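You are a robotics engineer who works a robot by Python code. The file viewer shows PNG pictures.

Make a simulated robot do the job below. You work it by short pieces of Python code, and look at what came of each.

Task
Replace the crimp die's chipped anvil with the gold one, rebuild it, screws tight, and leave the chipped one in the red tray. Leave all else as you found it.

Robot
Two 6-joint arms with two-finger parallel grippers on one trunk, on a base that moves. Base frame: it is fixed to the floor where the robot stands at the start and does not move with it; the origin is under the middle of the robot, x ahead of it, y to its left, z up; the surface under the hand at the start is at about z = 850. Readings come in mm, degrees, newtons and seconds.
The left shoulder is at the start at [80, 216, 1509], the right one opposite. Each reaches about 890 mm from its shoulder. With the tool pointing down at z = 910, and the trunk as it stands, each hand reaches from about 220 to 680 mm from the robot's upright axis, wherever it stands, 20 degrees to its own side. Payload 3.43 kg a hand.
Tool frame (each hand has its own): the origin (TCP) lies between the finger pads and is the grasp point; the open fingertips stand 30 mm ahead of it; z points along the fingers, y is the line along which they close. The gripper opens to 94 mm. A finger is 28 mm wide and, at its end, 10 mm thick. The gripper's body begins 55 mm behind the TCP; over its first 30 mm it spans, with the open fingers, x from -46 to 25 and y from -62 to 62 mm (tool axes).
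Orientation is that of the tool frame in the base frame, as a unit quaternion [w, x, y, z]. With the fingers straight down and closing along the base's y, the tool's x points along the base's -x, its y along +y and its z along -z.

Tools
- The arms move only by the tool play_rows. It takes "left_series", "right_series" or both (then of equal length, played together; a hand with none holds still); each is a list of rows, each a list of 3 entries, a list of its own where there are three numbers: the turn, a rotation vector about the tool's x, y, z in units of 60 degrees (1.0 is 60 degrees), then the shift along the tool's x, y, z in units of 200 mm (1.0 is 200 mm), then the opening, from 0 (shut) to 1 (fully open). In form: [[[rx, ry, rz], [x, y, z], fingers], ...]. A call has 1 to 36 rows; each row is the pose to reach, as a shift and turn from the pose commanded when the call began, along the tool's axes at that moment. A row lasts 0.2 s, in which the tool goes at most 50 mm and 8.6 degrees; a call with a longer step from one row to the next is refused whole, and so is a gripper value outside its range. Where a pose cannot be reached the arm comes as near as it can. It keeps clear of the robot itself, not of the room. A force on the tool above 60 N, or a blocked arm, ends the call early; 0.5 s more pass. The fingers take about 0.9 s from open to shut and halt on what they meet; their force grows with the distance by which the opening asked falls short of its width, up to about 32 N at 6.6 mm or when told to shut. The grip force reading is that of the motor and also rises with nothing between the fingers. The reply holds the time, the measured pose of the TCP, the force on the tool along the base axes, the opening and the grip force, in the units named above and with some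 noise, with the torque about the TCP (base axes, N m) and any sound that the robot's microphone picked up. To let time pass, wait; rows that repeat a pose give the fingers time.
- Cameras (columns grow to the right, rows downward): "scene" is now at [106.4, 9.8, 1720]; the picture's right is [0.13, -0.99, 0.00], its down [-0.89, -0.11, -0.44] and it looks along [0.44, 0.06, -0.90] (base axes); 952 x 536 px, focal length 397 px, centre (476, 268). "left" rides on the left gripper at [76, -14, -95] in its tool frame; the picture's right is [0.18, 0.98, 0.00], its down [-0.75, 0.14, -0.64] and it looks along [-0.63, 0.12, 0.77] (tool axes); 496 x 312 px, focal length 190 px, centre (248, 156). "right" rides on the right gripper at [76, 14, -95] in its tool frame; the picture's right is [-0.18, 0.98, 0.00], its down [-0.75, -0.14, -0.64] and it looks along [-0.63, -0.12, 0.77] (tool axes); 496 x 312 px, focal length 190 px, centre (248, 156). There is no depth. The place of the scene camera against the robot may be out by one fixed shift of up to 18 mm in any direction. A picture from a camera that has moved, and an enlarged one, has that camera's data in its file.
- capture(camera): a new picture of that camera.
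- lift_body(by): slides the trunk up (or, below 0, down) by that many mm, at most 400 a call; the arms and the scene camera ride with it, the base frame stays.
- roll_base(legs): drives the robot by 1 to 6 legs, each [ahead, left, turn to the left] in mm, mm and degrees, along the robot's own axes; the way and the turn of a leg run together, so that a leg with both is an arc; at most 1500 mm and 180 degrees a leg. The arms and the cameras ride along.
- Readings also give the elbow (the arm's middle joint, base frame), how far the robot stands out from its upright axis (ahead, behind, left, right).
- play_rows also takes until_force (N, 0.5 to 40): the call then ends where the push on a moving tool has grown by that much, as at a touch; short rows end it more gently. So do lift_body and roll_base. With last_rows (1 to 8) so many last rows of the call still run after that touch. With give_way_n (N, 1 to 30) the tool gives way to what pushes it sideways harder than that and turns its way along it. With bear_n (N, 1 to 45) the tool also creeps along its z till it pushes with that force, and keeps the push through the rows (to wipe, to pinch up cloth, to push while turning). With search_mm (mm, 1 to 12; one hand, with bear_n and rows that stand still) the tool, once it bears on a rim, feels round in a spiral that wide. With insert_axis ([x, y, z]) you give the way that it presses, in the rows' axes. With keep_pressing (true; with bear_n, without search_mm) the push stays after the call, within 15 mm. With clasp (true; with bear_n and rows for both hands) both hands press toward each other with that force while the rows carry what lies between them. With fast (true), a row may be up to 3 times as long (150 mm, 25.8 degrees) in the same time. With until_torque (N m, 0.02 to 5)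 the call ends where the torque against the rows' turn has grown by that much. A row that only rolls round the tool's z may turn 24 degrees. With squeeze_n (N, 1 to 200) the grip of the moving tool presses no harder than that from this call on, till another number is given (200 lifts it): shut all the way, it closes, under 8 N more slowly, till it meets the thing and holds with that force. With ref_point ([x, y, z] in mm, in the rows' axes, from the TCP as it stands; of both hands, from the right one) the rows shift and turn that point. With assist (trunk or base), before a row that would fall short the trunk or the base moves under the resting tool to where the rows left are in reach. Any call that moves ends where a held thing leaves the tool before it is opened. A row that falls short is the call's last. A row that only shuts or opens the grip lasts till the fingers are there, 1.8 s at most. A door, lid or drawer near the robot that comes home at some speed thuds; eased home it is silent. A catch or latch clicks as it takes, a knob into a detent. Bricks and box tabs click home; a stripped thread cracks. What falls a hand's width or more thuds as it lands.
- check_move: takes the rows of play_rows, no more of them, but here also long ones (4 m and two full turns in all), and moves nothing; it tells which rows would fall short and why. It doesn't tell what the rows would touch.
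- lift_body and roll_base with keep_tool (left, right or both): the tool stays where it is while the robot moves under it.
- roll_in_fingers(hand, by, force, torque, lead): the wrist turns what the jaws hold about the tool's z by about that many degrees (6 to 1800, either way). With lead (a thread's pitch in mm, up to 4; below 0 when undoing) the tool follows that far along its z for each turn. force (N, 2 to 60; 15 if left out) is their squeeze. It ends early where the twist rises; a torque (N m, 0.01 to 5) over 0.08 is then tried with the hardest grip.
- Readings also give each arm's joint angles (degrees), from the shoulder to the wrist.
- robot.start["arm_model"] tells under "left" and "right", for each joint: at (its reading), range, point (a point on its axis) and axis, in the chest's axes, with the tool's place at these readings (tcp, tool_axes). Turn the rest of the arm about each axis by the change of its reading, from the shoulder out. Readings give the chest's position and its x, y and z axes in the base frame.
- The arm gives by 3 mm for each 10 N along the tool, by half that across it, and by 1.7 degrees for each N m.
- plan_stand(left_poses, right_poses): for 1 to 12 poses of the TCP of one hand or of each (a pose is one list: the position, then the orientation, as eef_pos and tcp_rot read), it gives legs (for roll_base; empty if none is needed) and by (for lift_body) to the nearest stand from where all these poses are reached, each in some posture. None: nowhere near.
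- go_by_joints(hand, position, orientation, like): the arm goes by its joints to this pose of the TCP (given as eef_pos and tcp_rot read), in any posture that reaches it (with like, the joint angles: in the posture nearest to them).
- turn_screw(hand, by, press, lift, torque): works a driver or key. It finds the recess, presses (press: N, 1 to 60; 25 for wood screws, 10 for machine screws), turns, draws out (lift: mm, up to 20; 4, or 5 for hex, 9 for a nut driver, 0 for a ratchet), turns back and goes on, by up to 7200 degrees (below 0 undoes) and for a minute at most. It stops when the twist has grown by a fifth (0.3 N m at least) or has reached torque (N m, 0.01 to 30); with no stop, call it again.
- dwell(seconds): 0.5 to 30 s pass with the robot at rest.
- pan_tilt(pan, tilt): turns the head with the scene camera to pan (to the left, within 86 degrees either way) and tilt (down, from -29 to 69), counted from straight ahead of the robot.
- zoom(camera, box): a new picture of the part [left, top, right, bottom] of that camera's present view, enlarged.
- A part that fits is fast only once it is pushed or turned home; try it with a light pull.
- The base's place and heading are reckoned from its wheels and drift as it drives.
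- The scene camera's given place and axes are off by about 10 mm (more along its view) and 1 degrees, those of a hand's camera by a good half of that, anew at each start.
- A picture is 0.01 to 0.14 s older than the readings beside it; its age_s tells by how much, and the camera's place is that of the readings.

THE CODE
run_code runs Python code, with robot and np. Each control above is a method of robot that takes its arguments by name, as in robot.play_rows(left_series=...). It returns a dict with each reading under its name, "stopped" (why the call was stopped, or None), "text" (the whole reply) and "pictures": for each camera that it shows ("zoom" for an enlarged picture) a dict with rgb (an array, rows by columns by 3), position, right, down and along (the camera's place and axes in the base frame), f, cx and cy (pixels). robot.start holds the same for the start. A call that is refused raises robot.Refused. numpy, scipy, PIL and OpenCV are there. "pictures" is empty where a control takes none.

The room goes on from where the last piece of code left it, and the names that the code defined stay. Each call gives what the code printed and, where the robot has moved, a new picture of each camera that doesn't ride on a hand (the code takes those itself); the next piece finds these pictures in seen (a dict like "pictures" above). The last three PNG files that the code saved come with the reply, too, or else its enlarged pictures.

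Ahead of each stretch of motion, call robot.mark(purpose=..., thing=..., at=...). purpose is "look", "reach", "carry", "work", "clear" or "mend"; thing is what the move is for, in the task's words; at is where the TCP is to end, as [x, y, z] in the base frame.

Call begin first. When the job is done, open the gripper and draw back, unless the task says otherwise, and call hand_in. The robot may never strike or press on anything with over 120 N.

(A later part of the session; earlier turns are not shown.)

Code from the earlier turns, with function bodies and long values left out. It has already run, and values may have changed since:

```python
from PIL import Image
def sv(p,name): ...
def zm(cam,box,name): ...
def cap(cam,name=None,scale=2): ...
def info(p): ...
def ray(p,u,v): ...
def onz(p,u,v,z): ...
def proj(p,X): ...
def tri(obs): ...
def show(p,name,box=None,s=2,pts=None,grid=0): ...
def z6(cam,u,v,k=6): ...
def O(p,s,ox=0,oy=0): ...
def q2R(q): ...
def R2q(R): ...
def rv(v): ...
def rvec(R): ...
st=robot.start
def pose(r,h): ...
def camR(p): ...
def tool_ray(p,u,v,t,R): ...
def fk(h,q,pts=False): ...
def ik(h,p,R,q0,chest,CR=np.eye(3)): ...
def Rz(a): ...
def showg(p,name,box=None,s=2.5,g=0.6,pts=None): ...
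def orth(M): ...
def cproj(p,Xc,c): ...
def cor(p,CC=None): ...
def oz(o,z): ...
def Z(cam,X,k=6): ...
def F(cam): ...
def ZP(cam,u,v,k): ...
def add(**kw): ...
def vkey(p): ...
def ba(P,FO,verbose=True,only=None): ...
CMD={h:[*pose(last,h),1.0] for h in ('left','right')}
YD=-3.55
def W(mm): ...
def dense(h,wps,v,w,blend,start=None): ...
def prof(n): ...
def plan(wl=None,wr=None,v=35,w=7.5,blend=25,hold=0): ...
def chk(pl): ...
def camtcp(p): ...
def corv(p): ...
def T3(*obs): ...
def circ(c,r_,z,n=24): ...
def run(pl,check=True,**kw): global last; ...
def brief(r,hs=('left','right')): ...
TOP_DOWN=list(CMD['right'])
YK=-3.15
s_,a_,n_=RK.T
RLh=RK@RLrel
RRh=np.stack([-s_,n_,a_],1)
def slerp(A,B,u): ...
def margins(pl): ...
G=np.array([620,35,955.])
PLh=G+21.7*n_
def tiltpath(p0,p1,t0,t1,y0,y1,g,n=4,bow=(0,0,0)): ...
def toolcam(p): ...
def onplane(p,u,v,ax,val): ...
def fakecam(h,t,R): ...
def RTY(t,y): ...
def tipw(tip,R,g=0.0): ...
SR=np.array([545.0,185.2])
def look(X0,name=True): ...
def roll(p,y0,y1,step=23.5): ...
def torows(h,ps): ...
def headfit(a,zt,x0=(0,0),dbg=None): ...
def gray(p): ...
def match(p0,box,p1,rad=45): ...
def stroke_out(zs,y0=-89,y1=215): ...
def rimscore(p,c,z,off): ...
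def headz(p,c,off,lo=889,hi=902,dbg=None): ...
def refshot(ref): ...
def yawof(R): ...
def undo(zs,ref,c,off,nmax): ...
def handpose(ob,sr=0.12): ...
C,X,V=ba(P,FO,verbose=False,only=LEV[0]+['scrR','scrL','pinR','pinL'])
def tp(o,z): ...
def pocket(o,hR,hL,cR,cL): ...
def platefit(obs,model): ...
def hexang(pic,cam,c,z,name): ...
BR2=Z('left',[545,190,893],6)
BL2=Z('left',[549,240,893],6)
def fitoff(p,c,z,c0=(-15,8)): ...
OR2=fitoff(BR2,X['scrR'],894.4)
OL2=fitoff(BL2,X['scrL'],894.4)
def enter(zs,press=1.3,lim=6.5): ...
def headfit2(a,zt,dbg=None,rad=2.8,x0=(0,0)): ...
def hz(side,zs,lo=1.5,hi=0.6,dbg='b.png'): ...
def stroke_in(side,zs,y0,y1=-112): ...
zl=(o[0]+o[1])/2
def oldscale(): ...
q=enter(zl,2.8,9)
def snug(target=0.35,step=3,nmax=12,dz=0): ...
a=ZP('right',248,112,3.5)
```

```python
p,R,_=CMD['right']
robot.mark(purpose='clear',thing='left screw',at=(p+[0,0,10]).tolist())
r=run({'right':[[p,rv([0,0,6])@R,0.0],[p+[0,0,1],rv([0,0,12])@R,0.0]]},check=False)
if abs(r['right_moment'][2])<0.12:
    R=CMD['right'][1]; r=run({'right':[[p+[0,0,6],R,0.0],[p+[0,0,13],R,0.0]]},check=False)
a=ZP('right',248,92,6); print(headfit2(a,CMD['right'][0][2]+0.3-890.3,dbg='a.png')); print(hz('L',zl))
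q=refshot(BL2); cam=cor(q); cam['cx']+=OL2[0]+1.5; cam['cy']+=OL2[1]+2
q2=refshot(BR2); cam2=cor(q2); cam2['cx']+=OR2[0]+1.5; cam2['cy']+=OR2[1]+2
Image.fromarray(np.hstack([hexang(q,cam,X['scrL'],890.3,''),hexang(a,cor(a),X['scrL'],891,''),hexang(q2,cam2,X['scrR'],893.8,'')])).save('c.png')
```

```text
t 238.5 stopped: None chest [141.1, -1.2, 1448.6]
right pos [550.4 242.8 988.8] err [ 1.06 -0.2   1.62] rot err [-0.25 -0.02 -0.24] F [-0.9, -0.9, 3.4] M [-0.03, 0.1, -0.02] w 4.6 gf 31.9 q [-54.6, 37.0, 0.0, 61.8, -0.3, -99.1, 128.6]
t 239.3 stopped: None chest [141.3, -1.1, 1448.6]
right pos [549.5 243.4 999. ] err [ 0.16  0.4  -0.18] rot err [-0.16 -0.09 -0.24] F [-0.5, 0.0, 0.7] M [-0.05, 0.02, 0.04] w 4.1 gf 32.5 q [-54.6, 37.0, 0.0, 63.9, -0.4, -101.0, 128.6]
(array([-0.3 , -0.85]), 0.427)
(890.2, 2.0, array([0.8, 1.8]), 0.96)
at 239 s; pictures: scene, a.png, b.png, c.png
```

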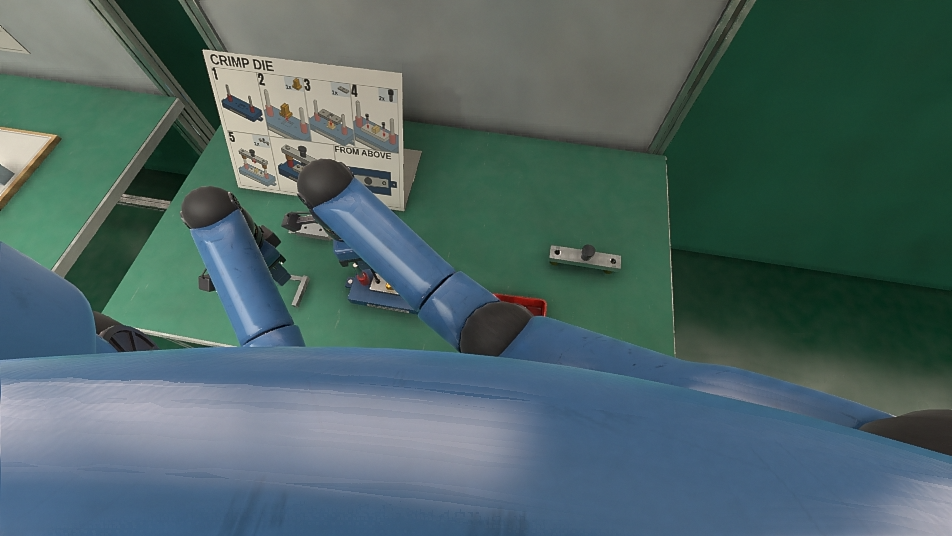

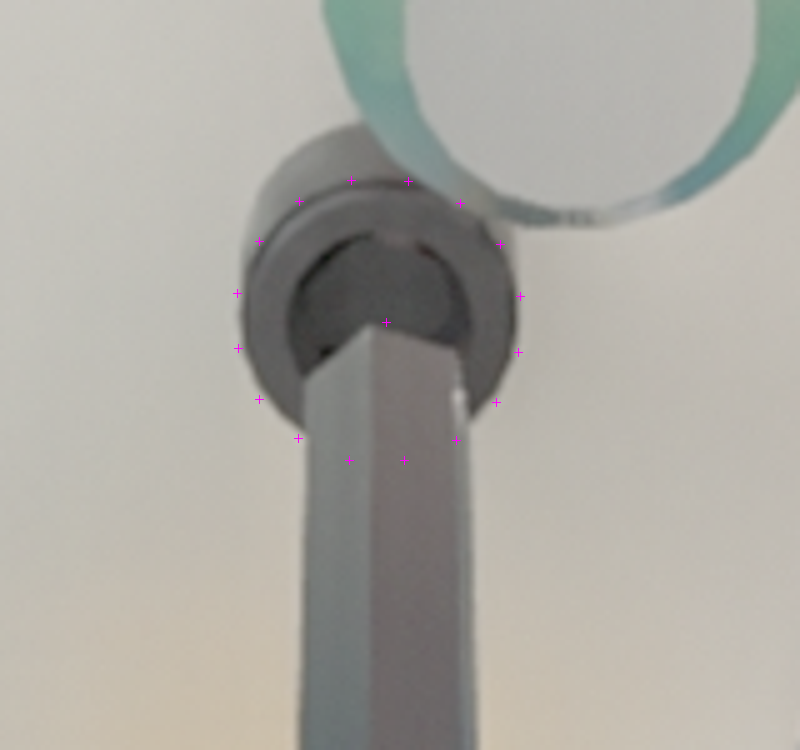

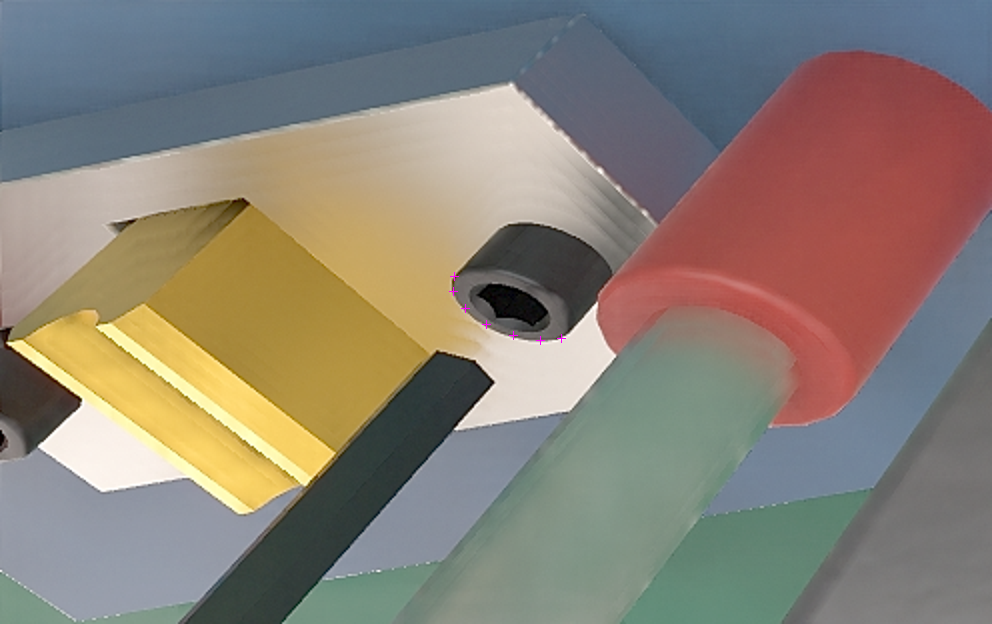

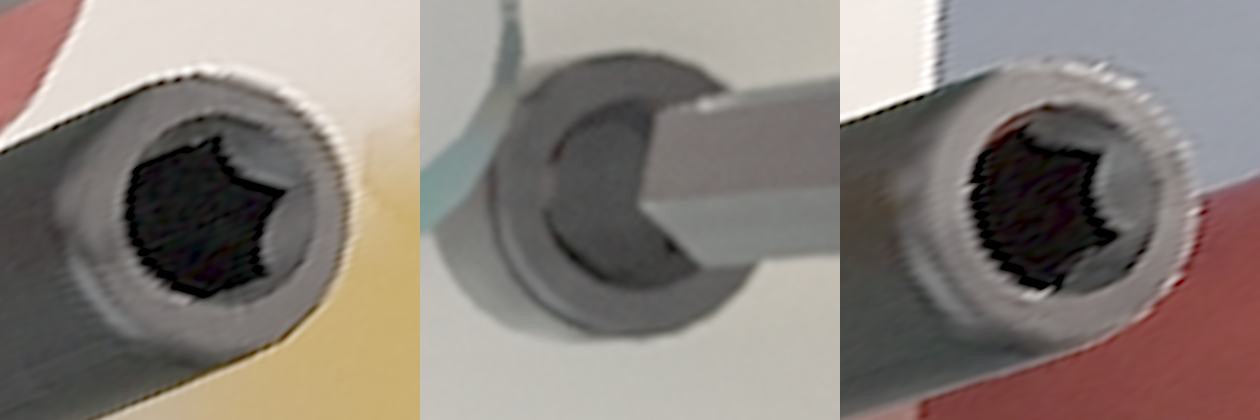

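```python
TIP=np.array([-0.1,-0.35])
p0=CMD['right'][0].copy(); PRs=np.array([546.2,184.8,999.5])
pl=plan(wr=[(p0+[0,0,5],Rz(-58)),([549,232,1011],Rz(-10)),([548,214,1012],Rz(60)),([547,196,1011],Rz(128)),(PRs+[0,0,6],Rz(176)),(PRs,Rz(192))],v=20,w=23,blend=10)
robot.mark(purpose='carry',thing='hex key, to the right screw',at=PRs.tolist())
r=run(pl,fast=True)
zr=893.8
a=ZP('right',248,92,6); print(headfit2(a,CMD['right'][0][2]+0.3-zr,dbg='c.png')); print(camtcp(a)[0]-CMD['right'][0])
robot.mark(purpose='work',thing='right screw',at=[546,184.8,990])
HR=[]
for i in range(2):
    o=stroke_in('R',zr,192)
    if o is None: break
    HR.append(o); zr=(o[0]+o[1])/2
print(HR)
a=ZP('right',248,92,6); print(headfit2(a,CMD['right'][0][2]+0.3-zr,dbg='a.png')); print(camtcp(a)[0]-CMD['right'][0])
```

```text
t 242.6 stopped: None chest [141.5, -0.9, 1448.6]
right pos [ 544.9  185.  1000. ] err [-1.3  0.2  0.5] rot err [-0.09 -0.24 -0.29] F [0.6, 0.2, -0.5] M [0.03, 0.01, 0.01] w 4.1 gf 32.4 q [-51.1, 28.0, 0.0, 79.4, -0.1, -107.3, -140.7]
(array([0.15, 0.  ]), 0.502)
[ 0.46  0.73 -0.32]
  head [0.15 0.  ] 0.501 shift [ 0.32 -0.29]
t 243.4 stopped: None chest [141.2, -1.3, 1448.7]
right pos [546.3 183.5 992.5] err [-0.22 -1.01  2.6 ] rot err [-0.23 -0.02 -0.64] F [-0.2, -0.6, 4.1] M [-0.03, 0.07, 0.02] w 4.1 gf 32.1 q [-51.1, 27.9, 0.0, 78.0, -0.1, -105.9, -140.6]
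t 246.8 stopped: None chest [141.3, -1.0, 1448.6]
right pos [546.9 184.8 989.8] err [ 0.38  0.29 -0.1 ] rot err [ 0.06 -0.1  -0.27] F [-1.4, -0.4, 1.1] M [-0.06, 0.11, 0.01] w 4.1 gf 31.6 q [-51.0, 27.7, 0.0, 78.1, -0.1, -105.8, 163.1]
t 250.3 stopped: None chest [141.5, -0.9, 1448.6]
right pos [548.1 184.8 999.6] err [1.58 0.29 0.2 ] rot err [-0.11 -0.01 -0.07] F [-1.4, 0.6, 0.0] M [0.02, -0.02, -0.04] w 4.1 gf 32.5 q [-51.0, 28.1, 0.0, 79.0, -0.1, -107.2, -141.1]
>>> head z (893.1, 1.52, array([1. , 2.9]), 0.95) expected 892.9666666666666
  head [-1.5 -0.2] 0.505 shift [-1.34 -0.44]
t 251.0 stopped: None chest [141.3, -1.0, 1448.7]
right pos [546.3 183.7 990.3] err [ 1.12 -0.37  1.17] rot err [ 0.01 -0.11 -0.29] F [-1.1, 0.0, 3.4] M [-0.08, 0.05, -0.02] w 4.1 gf 31.4 q [-51.0, 27.7, 0.0, 78.2, -0.1, -105.8, -140.9]
t 254.2 stopped: None chest [141.4, -1.0, 1448.6]
right pos [545.7 184.  989.9] err [ 0.52 -0.07  0.77] rot err [ 0.13 -0.19 -0.17] F [-0.4, -0.2, 1.7] M [0.05, -0.01, -0.02] w 4.1 gf 32.3 q [-51.1, 27.5, 0.0, 78.3, -0.1, -105.6, 163.1]
t 258.0 stopped: None chest [141.6, -0.9, 1448.6]
right pos [547.5 183.3 999. ] err [ 2.32 -0.77  0.37] rot err [ 0.25 -0.2  -0.07] F [0.0, 0.0, -0.9] M [0.03, -0.04, 0.02] w 4.1 gf 32.1 q [-51.0, 27.6, 0.0, 79.8, 0.0, -107.1, -141.2]
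>>> head z (891.93, 1.57, array([1.2, 2.9]), 0.92) expected 892.1999999999999
[(893.1, 892.9666666666666), (891.93, 892.1999999999999)]
(array([-0.5, -0.2]), 0.502)
[3.02 0.03 0.69]
at 258 s; pictures: scene, c.png, b.png, a.png
```

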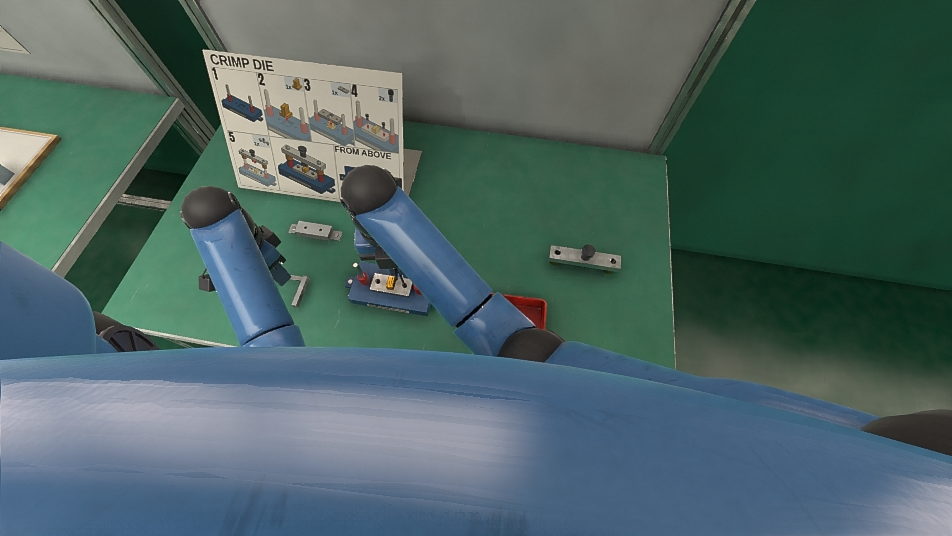

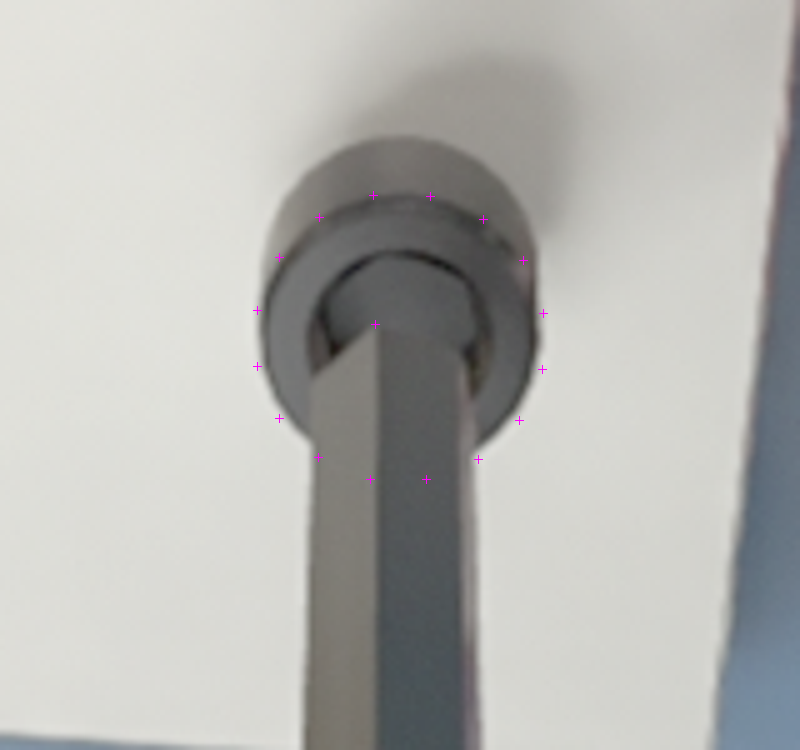

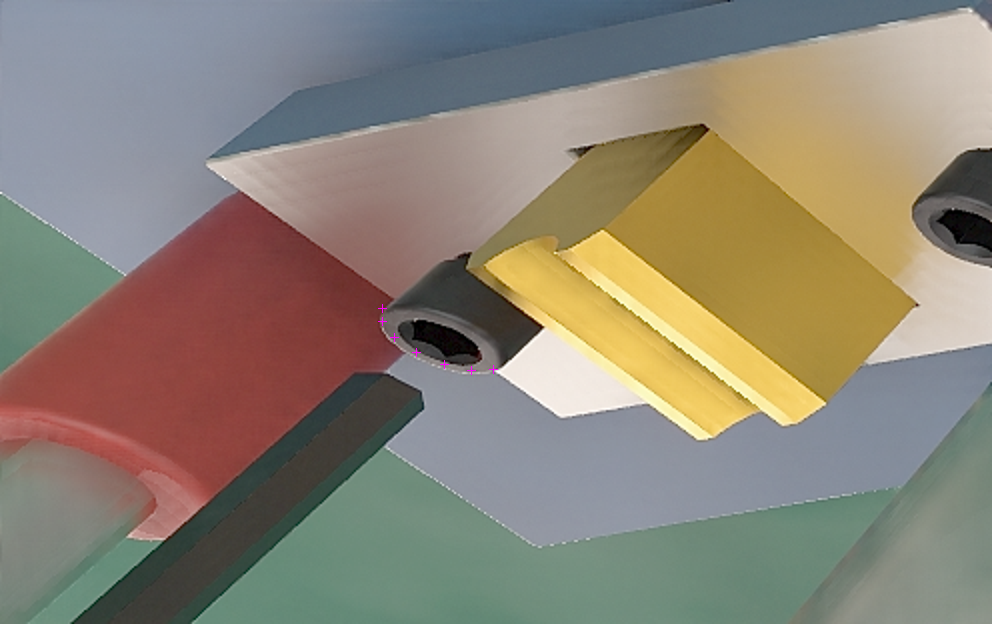

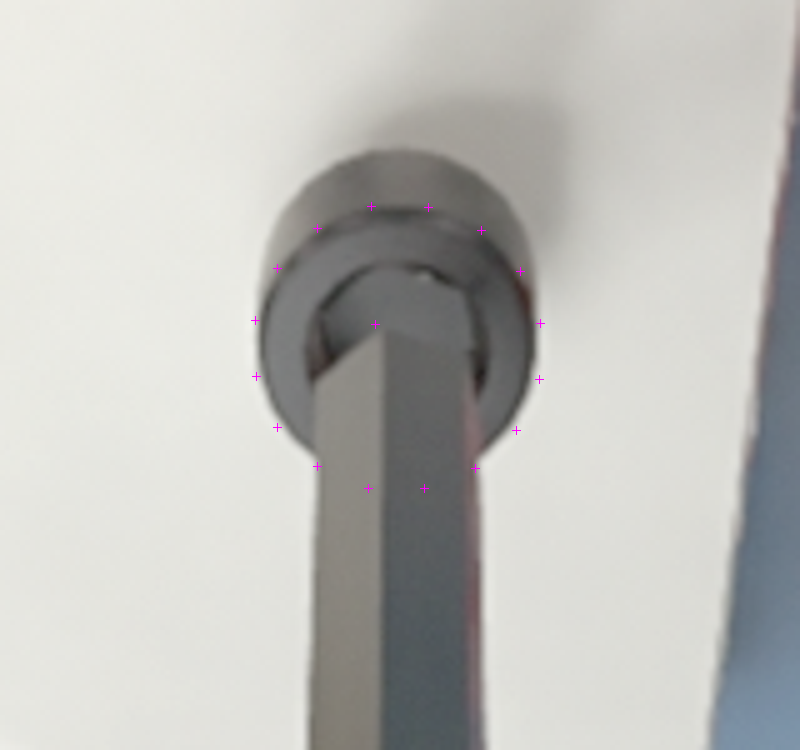

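```python
TIP=np.array([-0.2,-0.1])
o=stroke_in('R',zr,192); print(o)
if o is not None:
    zr=(o[0]+o[1])/2
    q=enter(zr,2.5,8)
    if q is not None:
        ys=[y for y in np.linspace(192,30,9)[1:]]+list(np.linspace(30,-52,10)[1:])
        r=run({'right':[[q,Rz(y),0.0] for y in ys]},until_torque=0.15)
        if not r['stopped']:
            up=q+[0,0,9.5]; zr-=240/360
            r=run({'right':[[q+[0,0,5],Rz(-52),0.0],[up,Rz(-52),0.0]]+roll(up,-52,72)})
print(hz('R',zr),zr)
a=ZP('right',248,92,6); print(headfit2(a,CMD['right'][0][2]+0.3-zr,dbg='a.png')); print(camtcp(a)[0]-CMD['right'][0])
```

```text
head [-0.55 -0.2 ] 0.502 shift [-0.36  0.03]
t 258.9 stopped: None chest [141.2, -1.1, 1448.7]
right pos [546.7 184.1 990. ] err [1.88 0.   1.84] rot err [ 0.25 -0.2  -0.18] F [-1.5, -0.5, 2.7] M [-0.03, 0.04, 0.02] w 4.1 gf 32.0 q [-51.0, 27.4, 0.0, 78.4, 0.1, -105.5, -141.0]
t 262.2 stopped: None chest [141.7, -0.7, 1448.6]
right pos [546.2 182.8 989.6] err [ 1.38 -1.3   1.44] rot err [ 0.61 -0.28 -0.17] F [0.7, 1.6, 0.1] M [0.17, -0.08, 0.01] w 4.1 gf 32.1 q [-51.0, 27.0, 0.0, 79.0, 0.1, -105.3, 163.0]
t 265.7 stopped: None chest [141.5, -1.0, 1448.6]
right pos [544.9 183.2 998.3] err [ 0.08 -0.9   0.63] rot err [-0.11 -0.01 -0.29] F [0.0, 0.0, 0.3] M [0.01, 0.04, 0.0] w 4.1 gf 32.0 q [-51.1, 27.8, 0.0, 79.2, -0.1, -107.0, -140.8]
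>>> head z (891.37, 1.66, array([0.7, 3. ]), 0.89) expected 891.2316666666666
(891.37, 891.2316666666666)
  head [ 0.5  -0.85] 0.49 shift [0.53 0.88]
t 266.8 stopped: None chest [140.1, -1.2, 1448.7]
right pos [547.7 183.5 989.7] err [ 2.36 -1.48  2.5 ] rot err [ 0.01 -0.11 -0.07] F [-0.1, 0.6, 6.4] M [-0.09, 0.01, 0.01] w 4.1 gf 31.8 q [-51.1, 27.8, 0.0, 77.6, -0.1, -105.4, -141.1]
t 270.5 stopped: None chest [140.6, -0.8, 1448.6]
right pos [546.  182.6 987.6] err [ 0.66 -2.38  0.4 ] rot err [-0.2  -0.41 -0.46] F [0.0, 0.1, 3.6] M [-0.03, 0.01, 0.02] w 4.1 gf 31.8 q [-51.2, 27.7, 0.0, 77.7, -0.3, -105.3, 103.4]
t 272.6 stopped: None chest [141.5, -2.1, 1448.2]
right pos [547.  185.4 995.8] err [ 1.66  0.42 -0.9 ] rot err [ 0.23 -0.12 -0.39] F [0.8, 0.2, -0.1] M [0.0, 0.01, 0.0] w 4.1 gf 31.8 q [-51.1, 27.8, 0.0, 79.1, 0.1, -106.6, -20.7]
(890.63, 1.62, array([2. , 2.9]), 0.91) 890.6341666666666
(array([ 0.7 , -0.65]), 0.498)
[ 1.22 -0.2  -0.65]
at 273 s; pictures: scene, b.png, a.png
```

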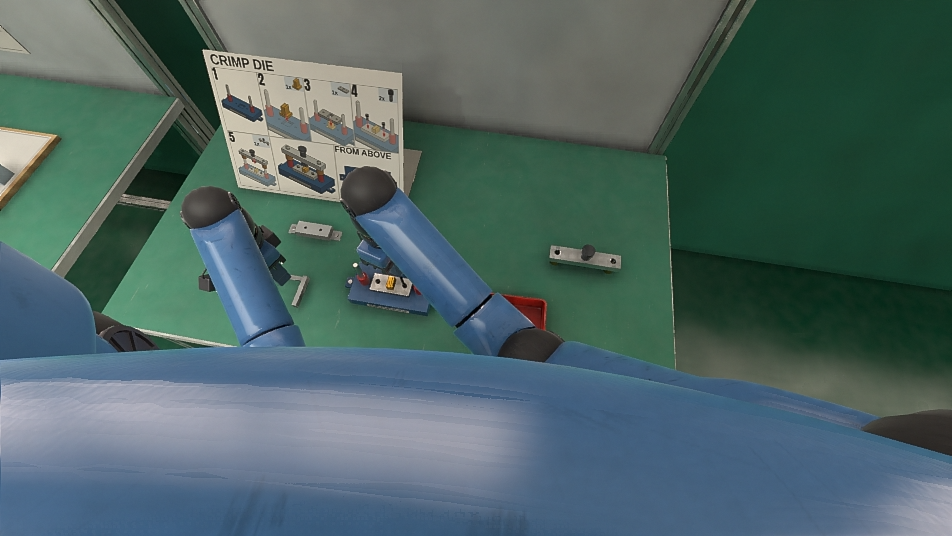

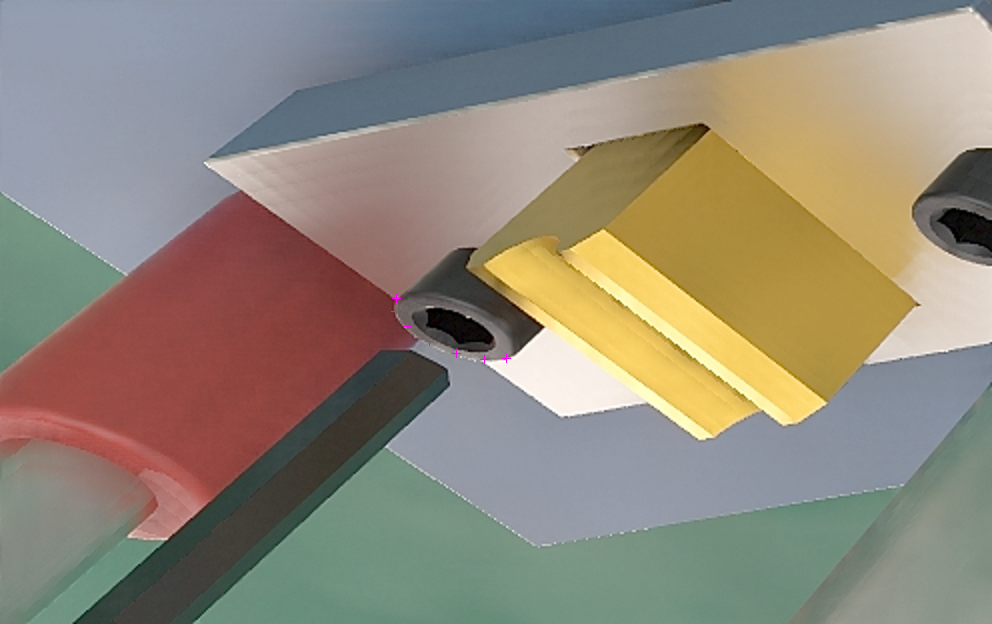

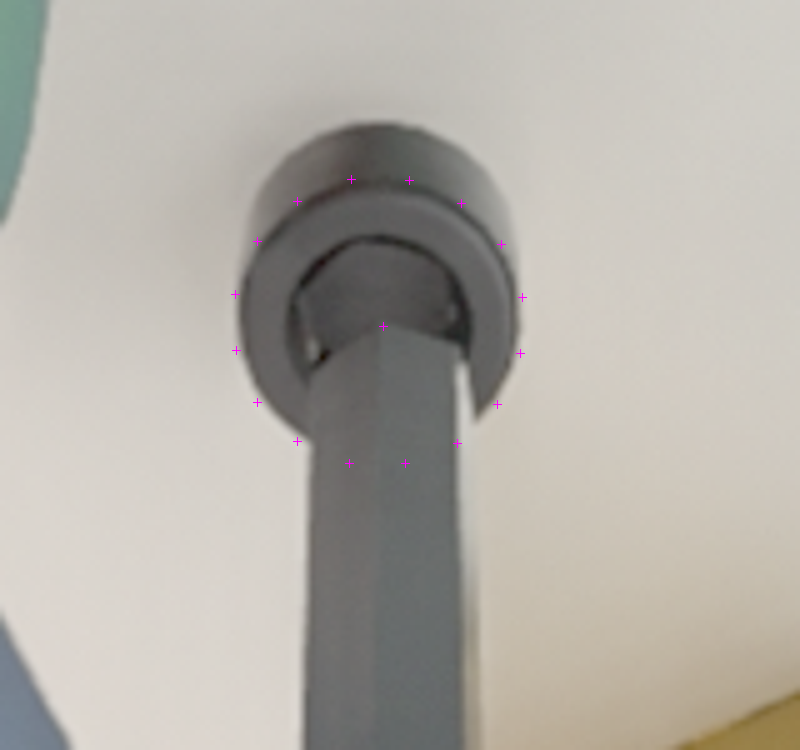

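```python
TIP=np.array([-0.05,-0.2]); CMD['right'][0]=CMD['right'][0]+[0,0,-0.5]
q=enter(zr,2.5,8.5)
if q is not None:
    r=run({'right':[[q,Rz(y),0.0] for y in np.arange(65,-62,-7.)]},until_torque=0.25)
    print('yaw',yawof(CMD['right'][1]))
    if r['stopped'] and 'torque' in r['stopped']:
        last=snug(0.52,5,9,dz=-1.8)
a=ZP('right',248,112,3.5); showg(a,'a.png',g=0.6,s=2); print(hz('R',zr))
```

```text
head [ 0.9 -0.6] 0.496 shift [ 0.09 -1.03]
t 273.3 stopped: None chest [141.2, -2.2, 1448.3]
right pos [546.3 183.6 988.8] err [ 0.87 -0.35  2.27] rot err [ 0.23 -0.12 -0.39] F [0.1, -0.5, 4.0] M [-0.04, -0.09, -0.02] w 4.1 gf 32.0 q [-51.0, 27.5, 0.0, 78.0, 0.1, -105.3, -20.8]
resync from [545.43 183.95 986.53]
t 276.0 stopped: stopped in row 9 (right hand): the torque grew by the amount asked; the commanded pose is now the measured one chest [141.3, -2.3, 1448.2]
right pos [545.9 183.7 988.7] err [ 0.34 -0.26  1.08] rot err [ 0.06  0.01 -0.01] F [-0.2, -0.4, 2.1] M [0.01, -0.01, 0.05] w 4.5 gf 32.3 q [-51.2, 27.4, 0.0, 78.1, -0.3, -105.3, 33.9]
yaw 17.03142421641676
12.0 12.6 M [-0.06, -0.01, 0.29] F [0.0, -0.8, 6.0] w 4.5 None {}
7.0 7.5 M [-0.12, -0.03, 0.36] F [-0.3, 0.8, 1.8] w 4.6 None {}
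2.0 2.5 M [-0.12, -0.07, 0.43] F [-0.3, 0.2, 3.3] w 4.8 None {}
-3.0 -2.2 M [-0.13, -0.17, 0.43] F [0.5, 0.8, 4.8] w 4.6 None {}
-8.0 -7.2 M [-0.16, -0.07, 0.48] F [0.2, -0.4, 3.6] w 5.1 None {}
(890.63, 0.95, array([2., 2.]), 0.93)
at 279 s; pictures: scene, a.png, b.png
```

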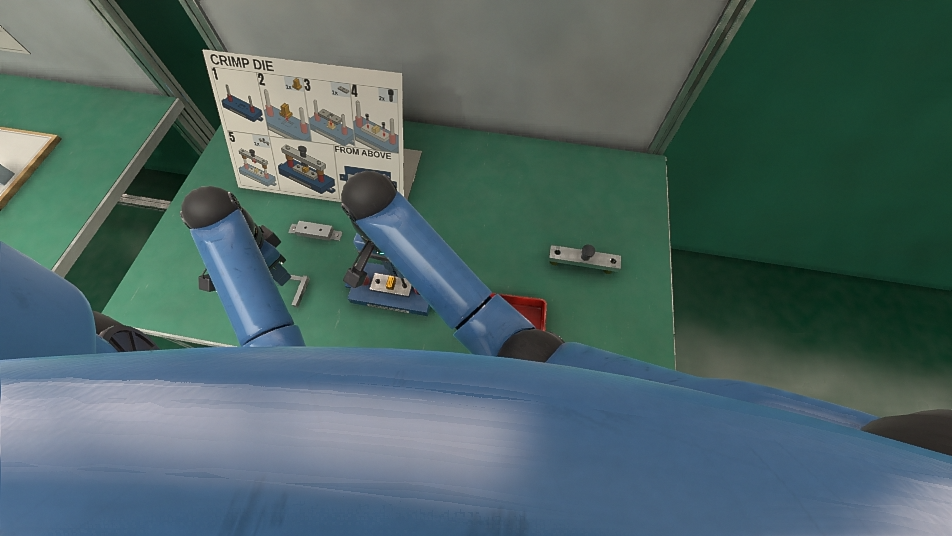

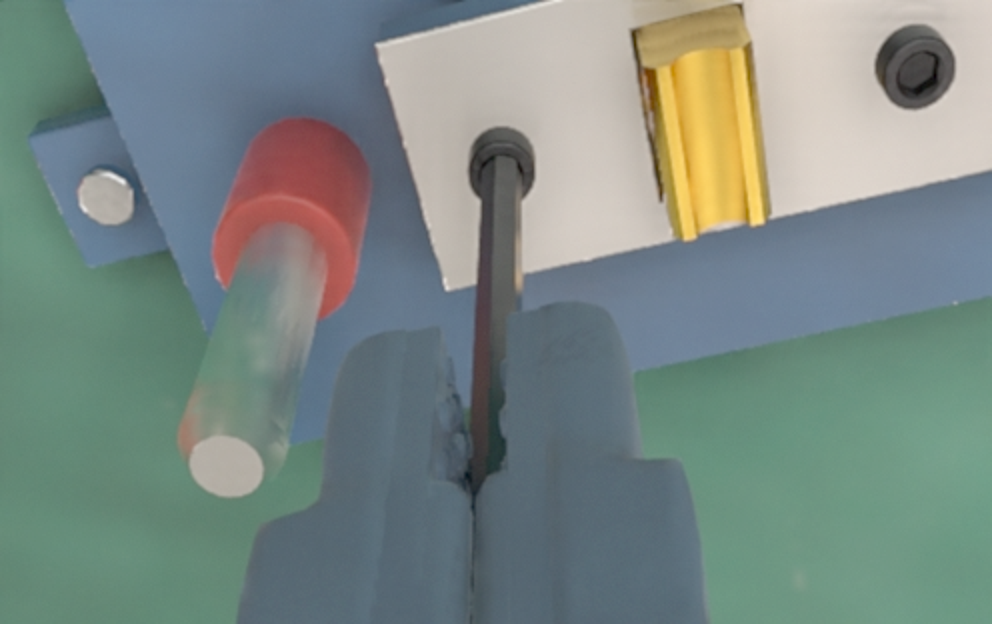

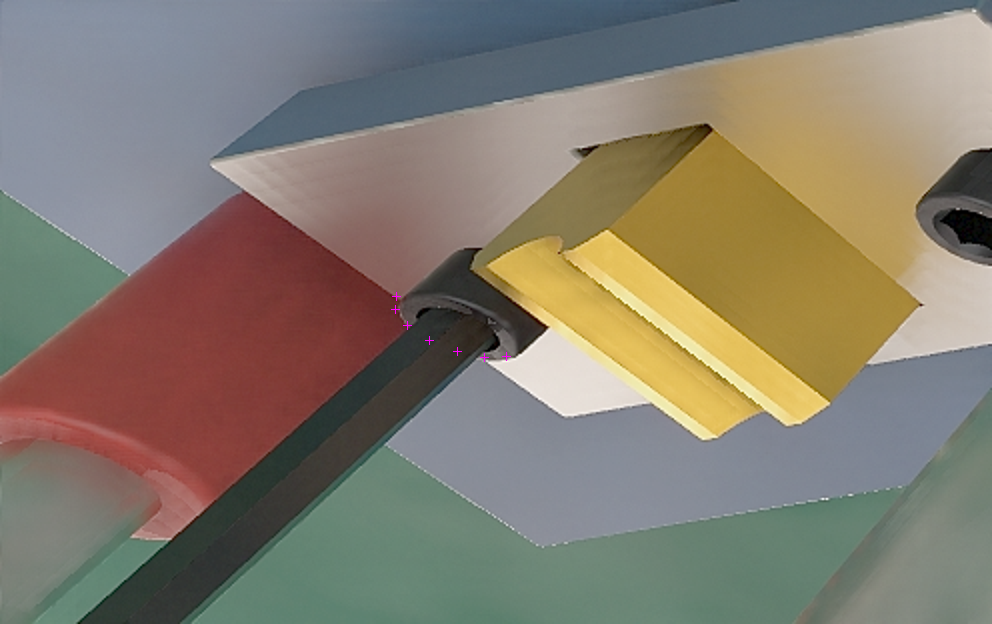

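```python
p,R,_=CMD['right']
robot.mark(purpose='clear',thing='right screw',at=(p+[0,0,12]).tolist())
r=run({'right':[[p,rv([0,0,6])@R,0.0],[p+[0,0,1],rv([0,0,11])@R,0.0]]},check=False)
assert abs(r['right_moment'][2])<0.12
R=CMD['right'][1]; r=run({'right':[[p+[0,0,6],R,0.0],[p+[0,0,15],R,0.0]]},check=False)
a=ZP('right',275,95,3); showg(a,'a.png',g=0.6,s=2.2); print(hz('R',zr,dbg=None),hz('L',zl,dbg=None))
PRb=G-66.4*a_
wl=[([615,345,950],RTY(-12,4),W(24)),([630,260,962],RTY(-23,34)),([628,175,978],RTY(-34,62)),(PLh+45*n_,RLh),(PLh+26*n_,RLh)]
wr=[tipw([*SR,910],RTY(0,2)),tipw([585,180,915],RTY(8,0)),tipw([610,150,920],RTY(20,0)),tipw([618,105,926],RTY(33,0)),(PRb,RRh)]
pL=plan(wl=wl,blend=60)['left']; pR=plan(wr=wr,blend=60,w=5,v=30)['right']; print(len(pL),len(pR))
pl={'left':pL,'right':pR+[pR[-1]]*(len(pL)-len(pR))}; margins(pl)
robot.mark(purpose='carry',thing='hex key',at=PRb.tolist())
r=run(pl)
R40=ZP('right',262,92,3); L40=ZP('left',262,110,1.7)
axL=np.array([[x,0,21.7+26] for x in (-34.6,-14,0,14,30)])
showg(L40,'b.png',g=0.7,pts=proj(toolcam(L40),axL))
tL,RL_=camtcp(L40); showg(R40,'c.png',g=0.7,pts=proj(cor(R40),np.array([[sx*13.6,sy*12.7,29.2] for sx in (1,-1) for sy in (1,-1)])@RL_.T+tL))
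```

```text
t 279.3 stopped: None chest [141.2, -1.1, 1448.6]
right pos [545.7 184.6 989.6] err [0.14 0.64 2.78] rot err [ 0.11 -0.12 -0.28] F [-0.1, 0.3, 1.1] M [0.02, 0.06, -0.01] w 4.4 gf 32.2 q [-51.2, 27.3, 0.0, 78.3, -0.3, -105.2, 48.2]
t 280.1 stopped: None chest [141.2, -1.1, 1448.6]
right pos [545.3 185.  999.8] err [-0.26  1.04 -1.02] rot err [ 0.11 -0.12 -0.28] F [-0.2, 0.4, -0.1] M [-0.02, 0.0, -0.03] w 4.4 gf 32.9 q [-51.2, 27.8, 0.0, 79.9, -0.3, -107.2, 48.2]
(890.53, 1.41, array([1.2, 2.1]), 0.87) (890.2, 2.0, array([0.8, 2. ]), 0.96)
21 13
left [8, 7, 6, 5, 4, 4, 4, 3, 3, 3, 3, 3, 4, 4, 5, 6, 8, 10, 12, 14, 15] [  -0.    7.    0.   97.   46. -100.  100.]
right [6, 6, 8, 10, 12, 14, 15, 17, 18, 19, 19, 19, 19, 19, 19, 19, 19, 19, 19, 19, 19] [ -9.   8.   0.  98.  45. -95.  17.]
t 284.8 stopped: None chest [141.4, -1.2, 1448.6]
left pos [619.3  68.3 989.5] err [-0.7  -0.43  0.77] rot err [-0.05  0.09  0.22] F [-0.3, -0.8, 0.7] M [-0.02, -0.05, 0.0] w 23.7 gf 0.0 q [0.1, 6.9, 0.0, 97.0, 45.9, -99.6, 100.1]
right pos [ 621.5  -12.8 1003.3] err [ 1.5  -0.85  1.35] rot err [-0.18 -0.26  0.02] F [-0.9, -0.5, -0.2] M [0.02, 0.01, 0.01] w 4.4 gf 32.3 q [-8.7, 8.3, 0.0, 97.9, 44.4, -95.4, 17.3]
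at 285 s; pictures: scene, a.png, b.png, c.png
```

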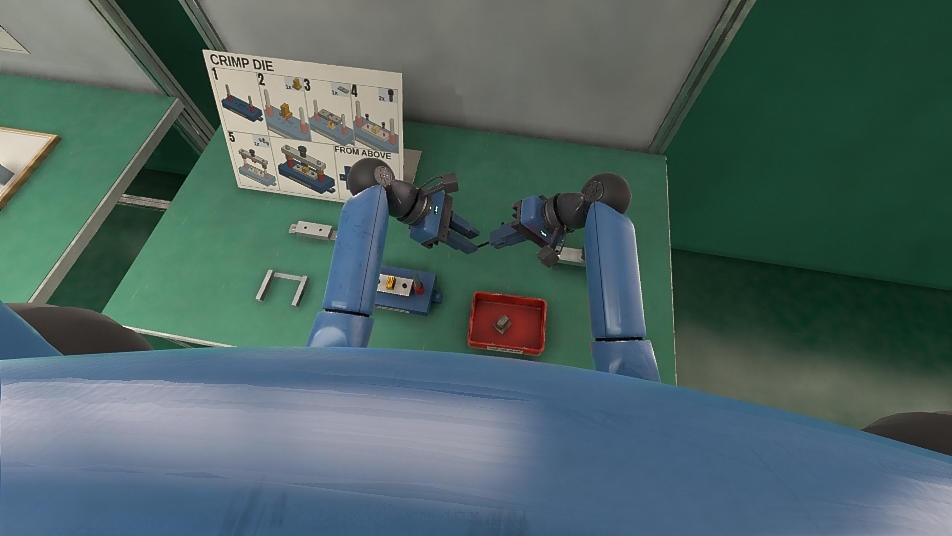

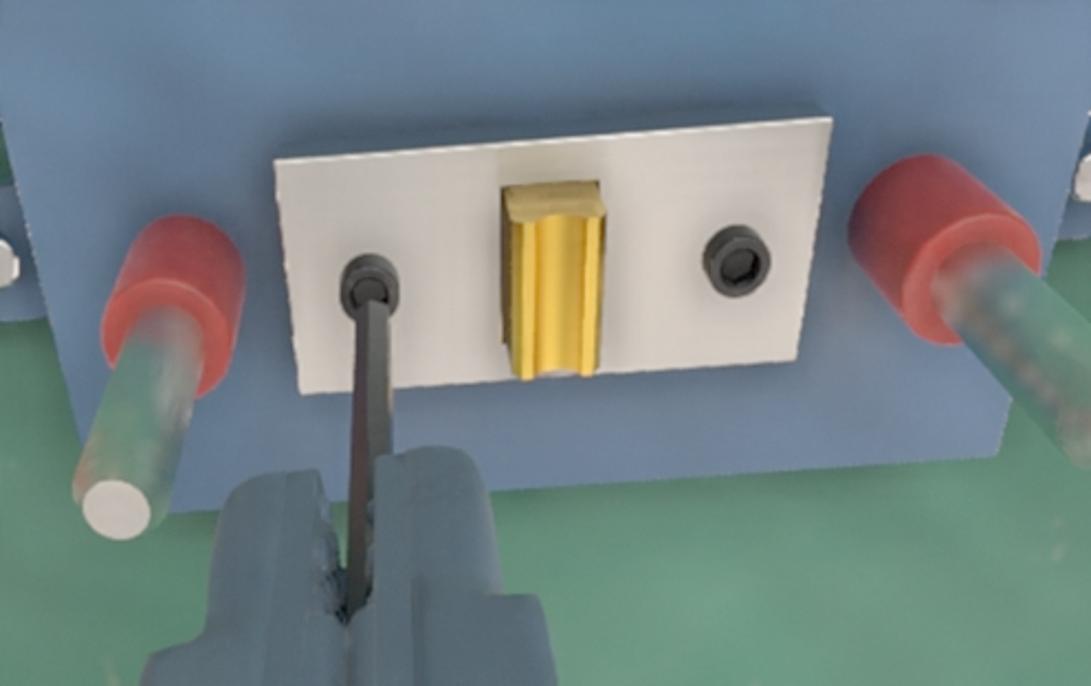

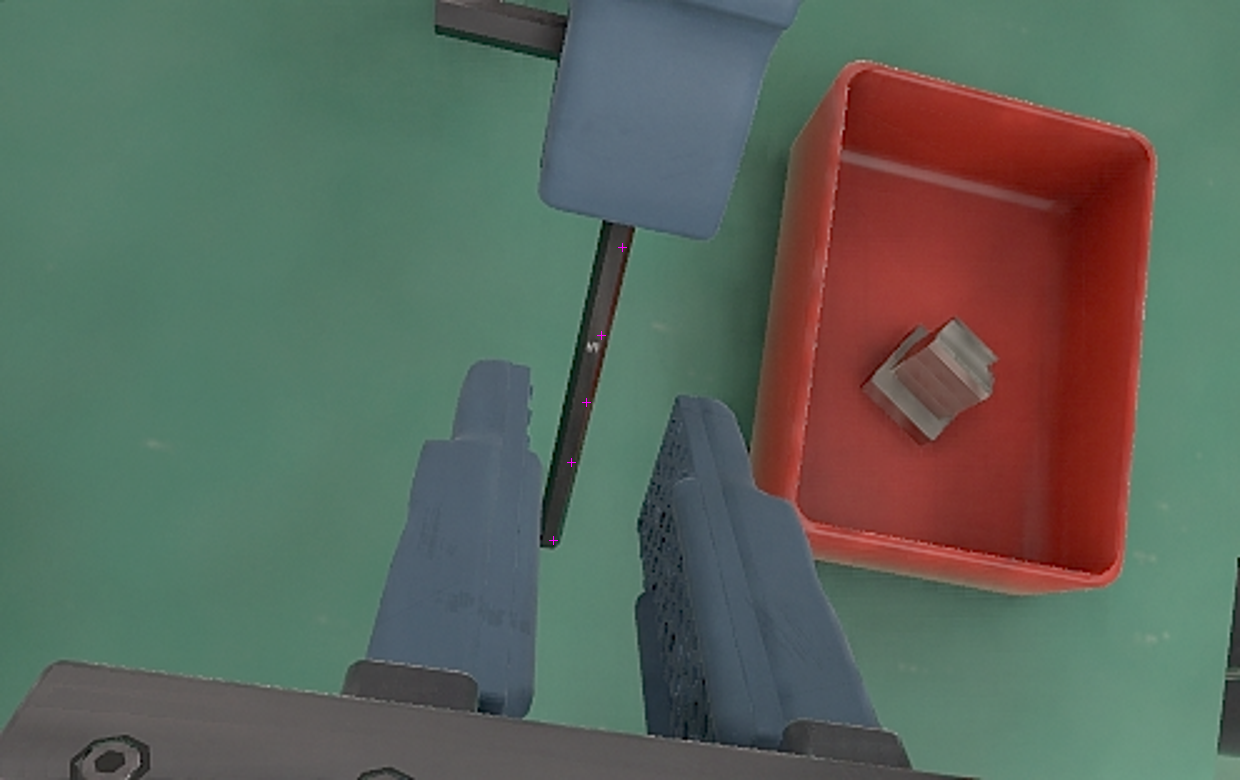

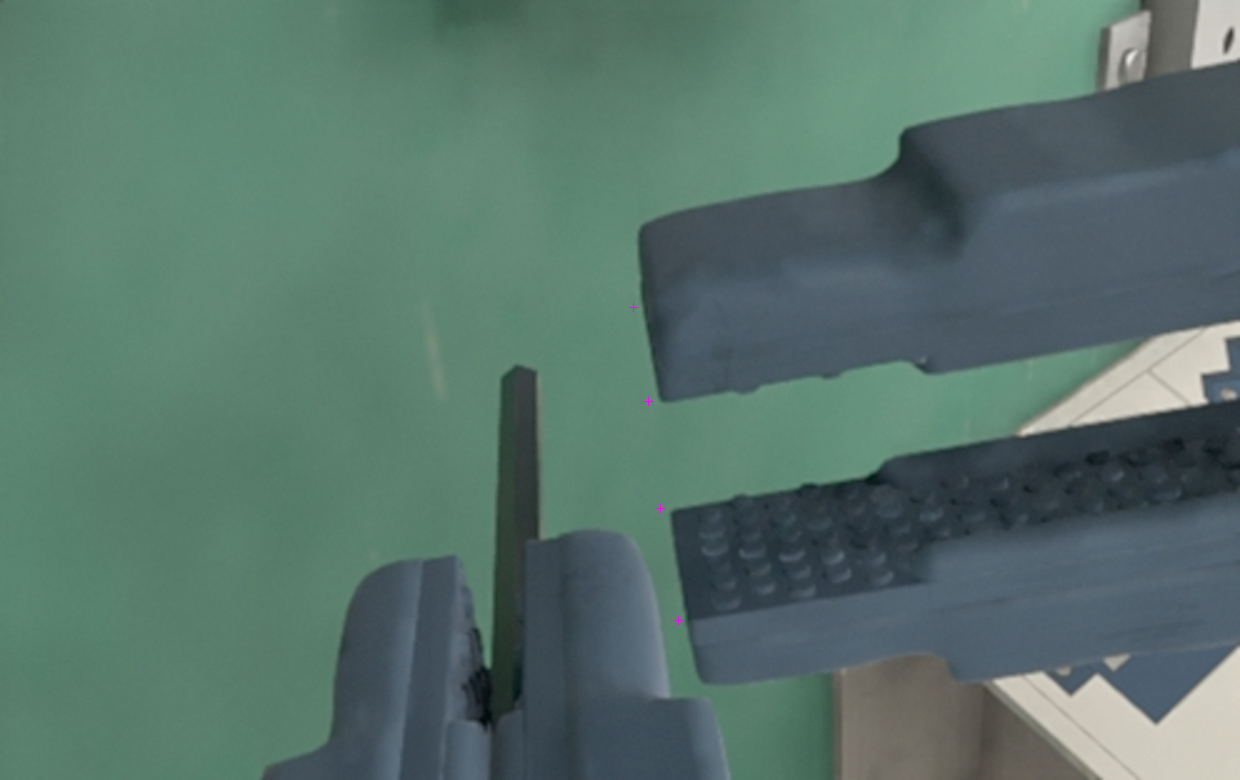

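```python
PLb=CMD['left'][0]-25.4*n_+[1.4,0,0]
robot.mark(purpose='reach',thing='hex key',at=PLb.tolist())
pl=plan(wl=[(PLb,RLh,W(20))],v=15); pl['left']+=[[PLb,RLh,0.0]]
r=run(pl); brief(r,('right',))
L41=ZP('left',275,62,2.0); showg(L41,'a.png',g=0.7,s=2); R41=ZP('right',252,135,2.4); showg(R41,'b.png',g=0.6,s=2)
```

```text
t 286.0 stopped: None chest [141.3, -1.5, 1448.4]
left pos [621.6  50.  970.7] err [ 0.2  -0.77 -0.07] rot err [-0.23  0.21  0.09] F [-0.3, -0.5, -0.6] M [-0.03, 0.03, -0.01] w 4.5 gf 31.9 q [-2.5, 7.1, 0.0, 93.6, 45.3, -95.7, 99.7]
t 286.0 stopped: None chest [141.3, -1.5, 1448.4]
right pos [ 621.7  -13.  1003.3] err [ 1.7  -1.05  1.35] rot err [-0.18 -0.32 -0.13] F [0.5, 1.3, -0.9] M [-0.02, -0.04, -0.03] w 4.4 gf 32.1 q [-8.7, 8.3, 0.0, 98.0, 44.3, -95.3, 17.3]
at 286 s; pictures: scene, a.png, b.png
```

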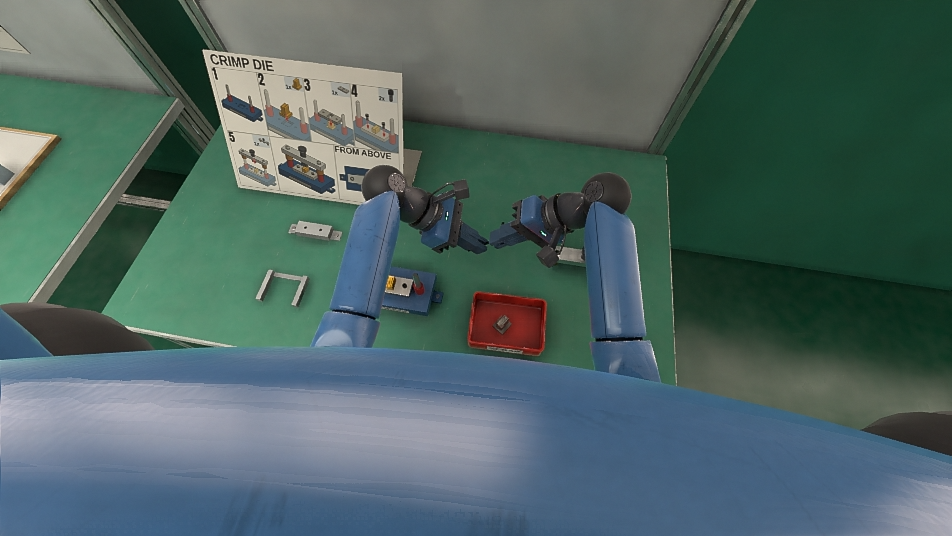

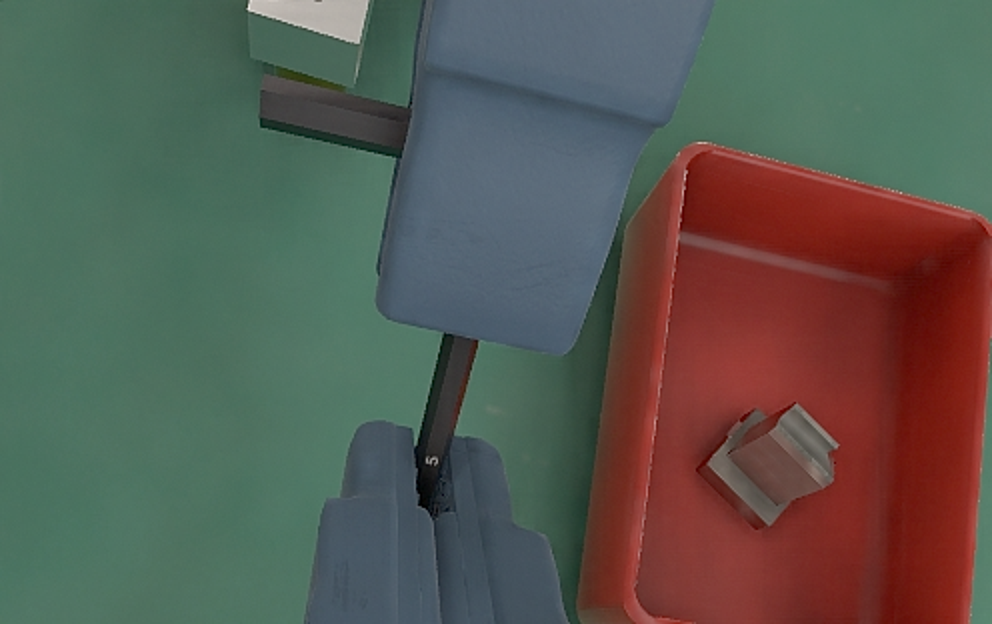

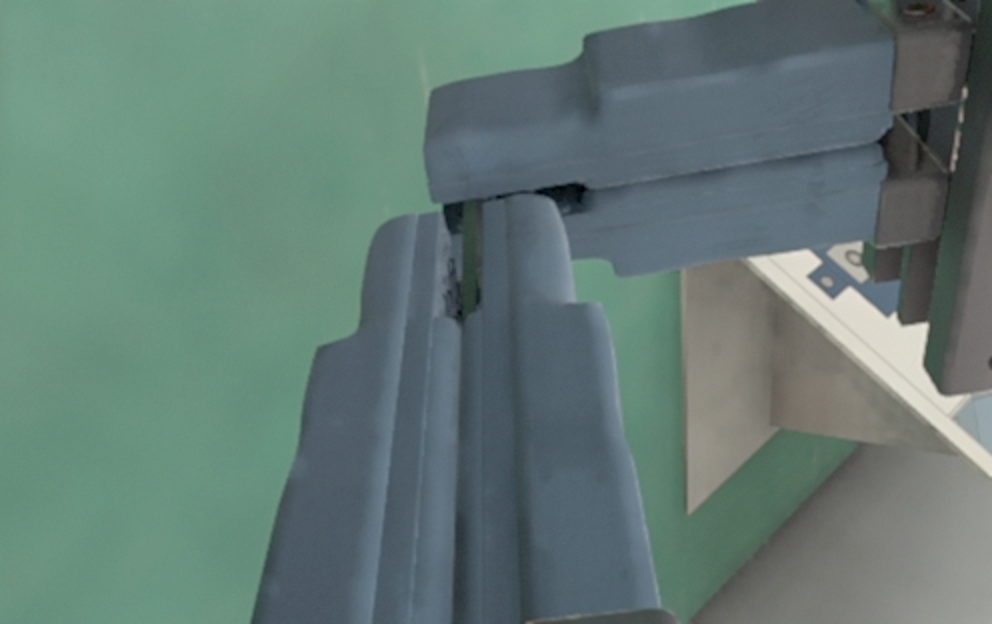

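```python
robot.mark(purpose='clear',thing='hex key',at=(PRb-33*a_).tolist())
pl=plan(wr=[(PRb-33*a_,RRh,W(24))],v=20); pl['right']=[[PRb,RRh,W(24)]]+pl['right']
r=run(pl); brief(r,('left',))
print(TOP_DOWN[0])
KP2=np.array([508.6,468.8,887.8])
wl=tiltpath(CMD['left'][0],KP2+[0,0,32],-45,0,90,YK+90,0.0,6,(55,0,20))+[(KP2+[0,0,12],)]
wr=tiltpath(CMD['right'][0],TOP_DOWN[0]+[0,0,60],45,0,0,YD+90,W(54),6)
pl=plan(wl=wl,wr=wr,blend=80); margins(pl)
robot.mark(purpose='carry',thing='hex key, back to its rest',at=(KP2+[0,0,12]).tolist())
r=run(pl)
L42=ZP('left',250,88,1.8); showg(L42,'b.png',g=0.7,pts=[proj(cor(L42),X[k]) for k in X if k[:3] in('rr_','lr_')])
R42=ZP('right',250,88,1.7); showg(R42,'c.png',g=0.9)
for p in (L42,R42): t,R=camtcp(p); print(t-CMD[p['cam']][0],rvec(R@CMD[p['cam']][1].T))
```

```text
t 287.7 stopped: None chest [141.2, -1.2, 1448.4]
right pos [ 620.9  -35.6 1026.9] err [ 0.9  -0.31  1.61] rot err [ 0.28 -0.21 -0.09] F [0.7, 1.0, 0.6] M [-0.02, 0.0, -0.02] w 24.5 gf 0.0 q [-5.3, 8.6, 0.0, 101.7, 46.0, -100.3, 18.1]
t 287.7 stopped: None chest [141.2, -1.2, 1448.4]
left pos [621.5  50.3 971.1] err [ 0.1  -0.47  0.33] rot err [-0.23  0.21  0.09] F [0.9, 0.1, 0.6] M [0.05, 0.03, -0.05] w 4.5 gf 31.9 q [-2.5, 7.1, 0.0, 93.7, 45.3, -95.7, 99.7]
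[ 659.4 -190.   904.5]
left [18, 16, 13, 10, 7, 5, 3, 2, 2, 2, 3, 5, 7, 9, 12, 14, 15] [ 42.   4.   0.  95.  -0. -99.  45.]
right [14, 13, 11, 10, 9, 8, 7, 6, 5, 5, 5, 5, 5, 5, 6, 6, 7] [  -4.   14.    0.   94.   -0. -108.  -83.]
t 291.5 stopped: None chest [141.2, -1.3, 1448.4]
left pos [509.  468.6 898.1] err [ 0.4 -0.2 -1.7] rot err [0.08 0.08 0.07] F [-0.3, -0.6, 0.0] M [0.04, -0.01, 0.02] w 4.5 gf 31.5 q [41.7, 4.3, 0.0, 94.8, -0.1, -99.2, 45.4]
right pos [ 659.7 -191.4  964.2] err [ 0.3 -1.4 -0.3] rot err [ 0.01  0.16 -0.01] F [0.6, 0.6, 0.4] M [0.03, 0.01, -0.01] w 54.4 gf 0.1 q [-3.5, 14.6, 0.0, 93.3, 0.1, -108.0, -83.0]
[-0.49 -0.4  -0.93] [0.03 0.12 0.09]
[ 0.41  0.06 -0.41] [ 0.19  0.18 -0.08]
at 291 s; pictures: scene, b.png, c.png
```

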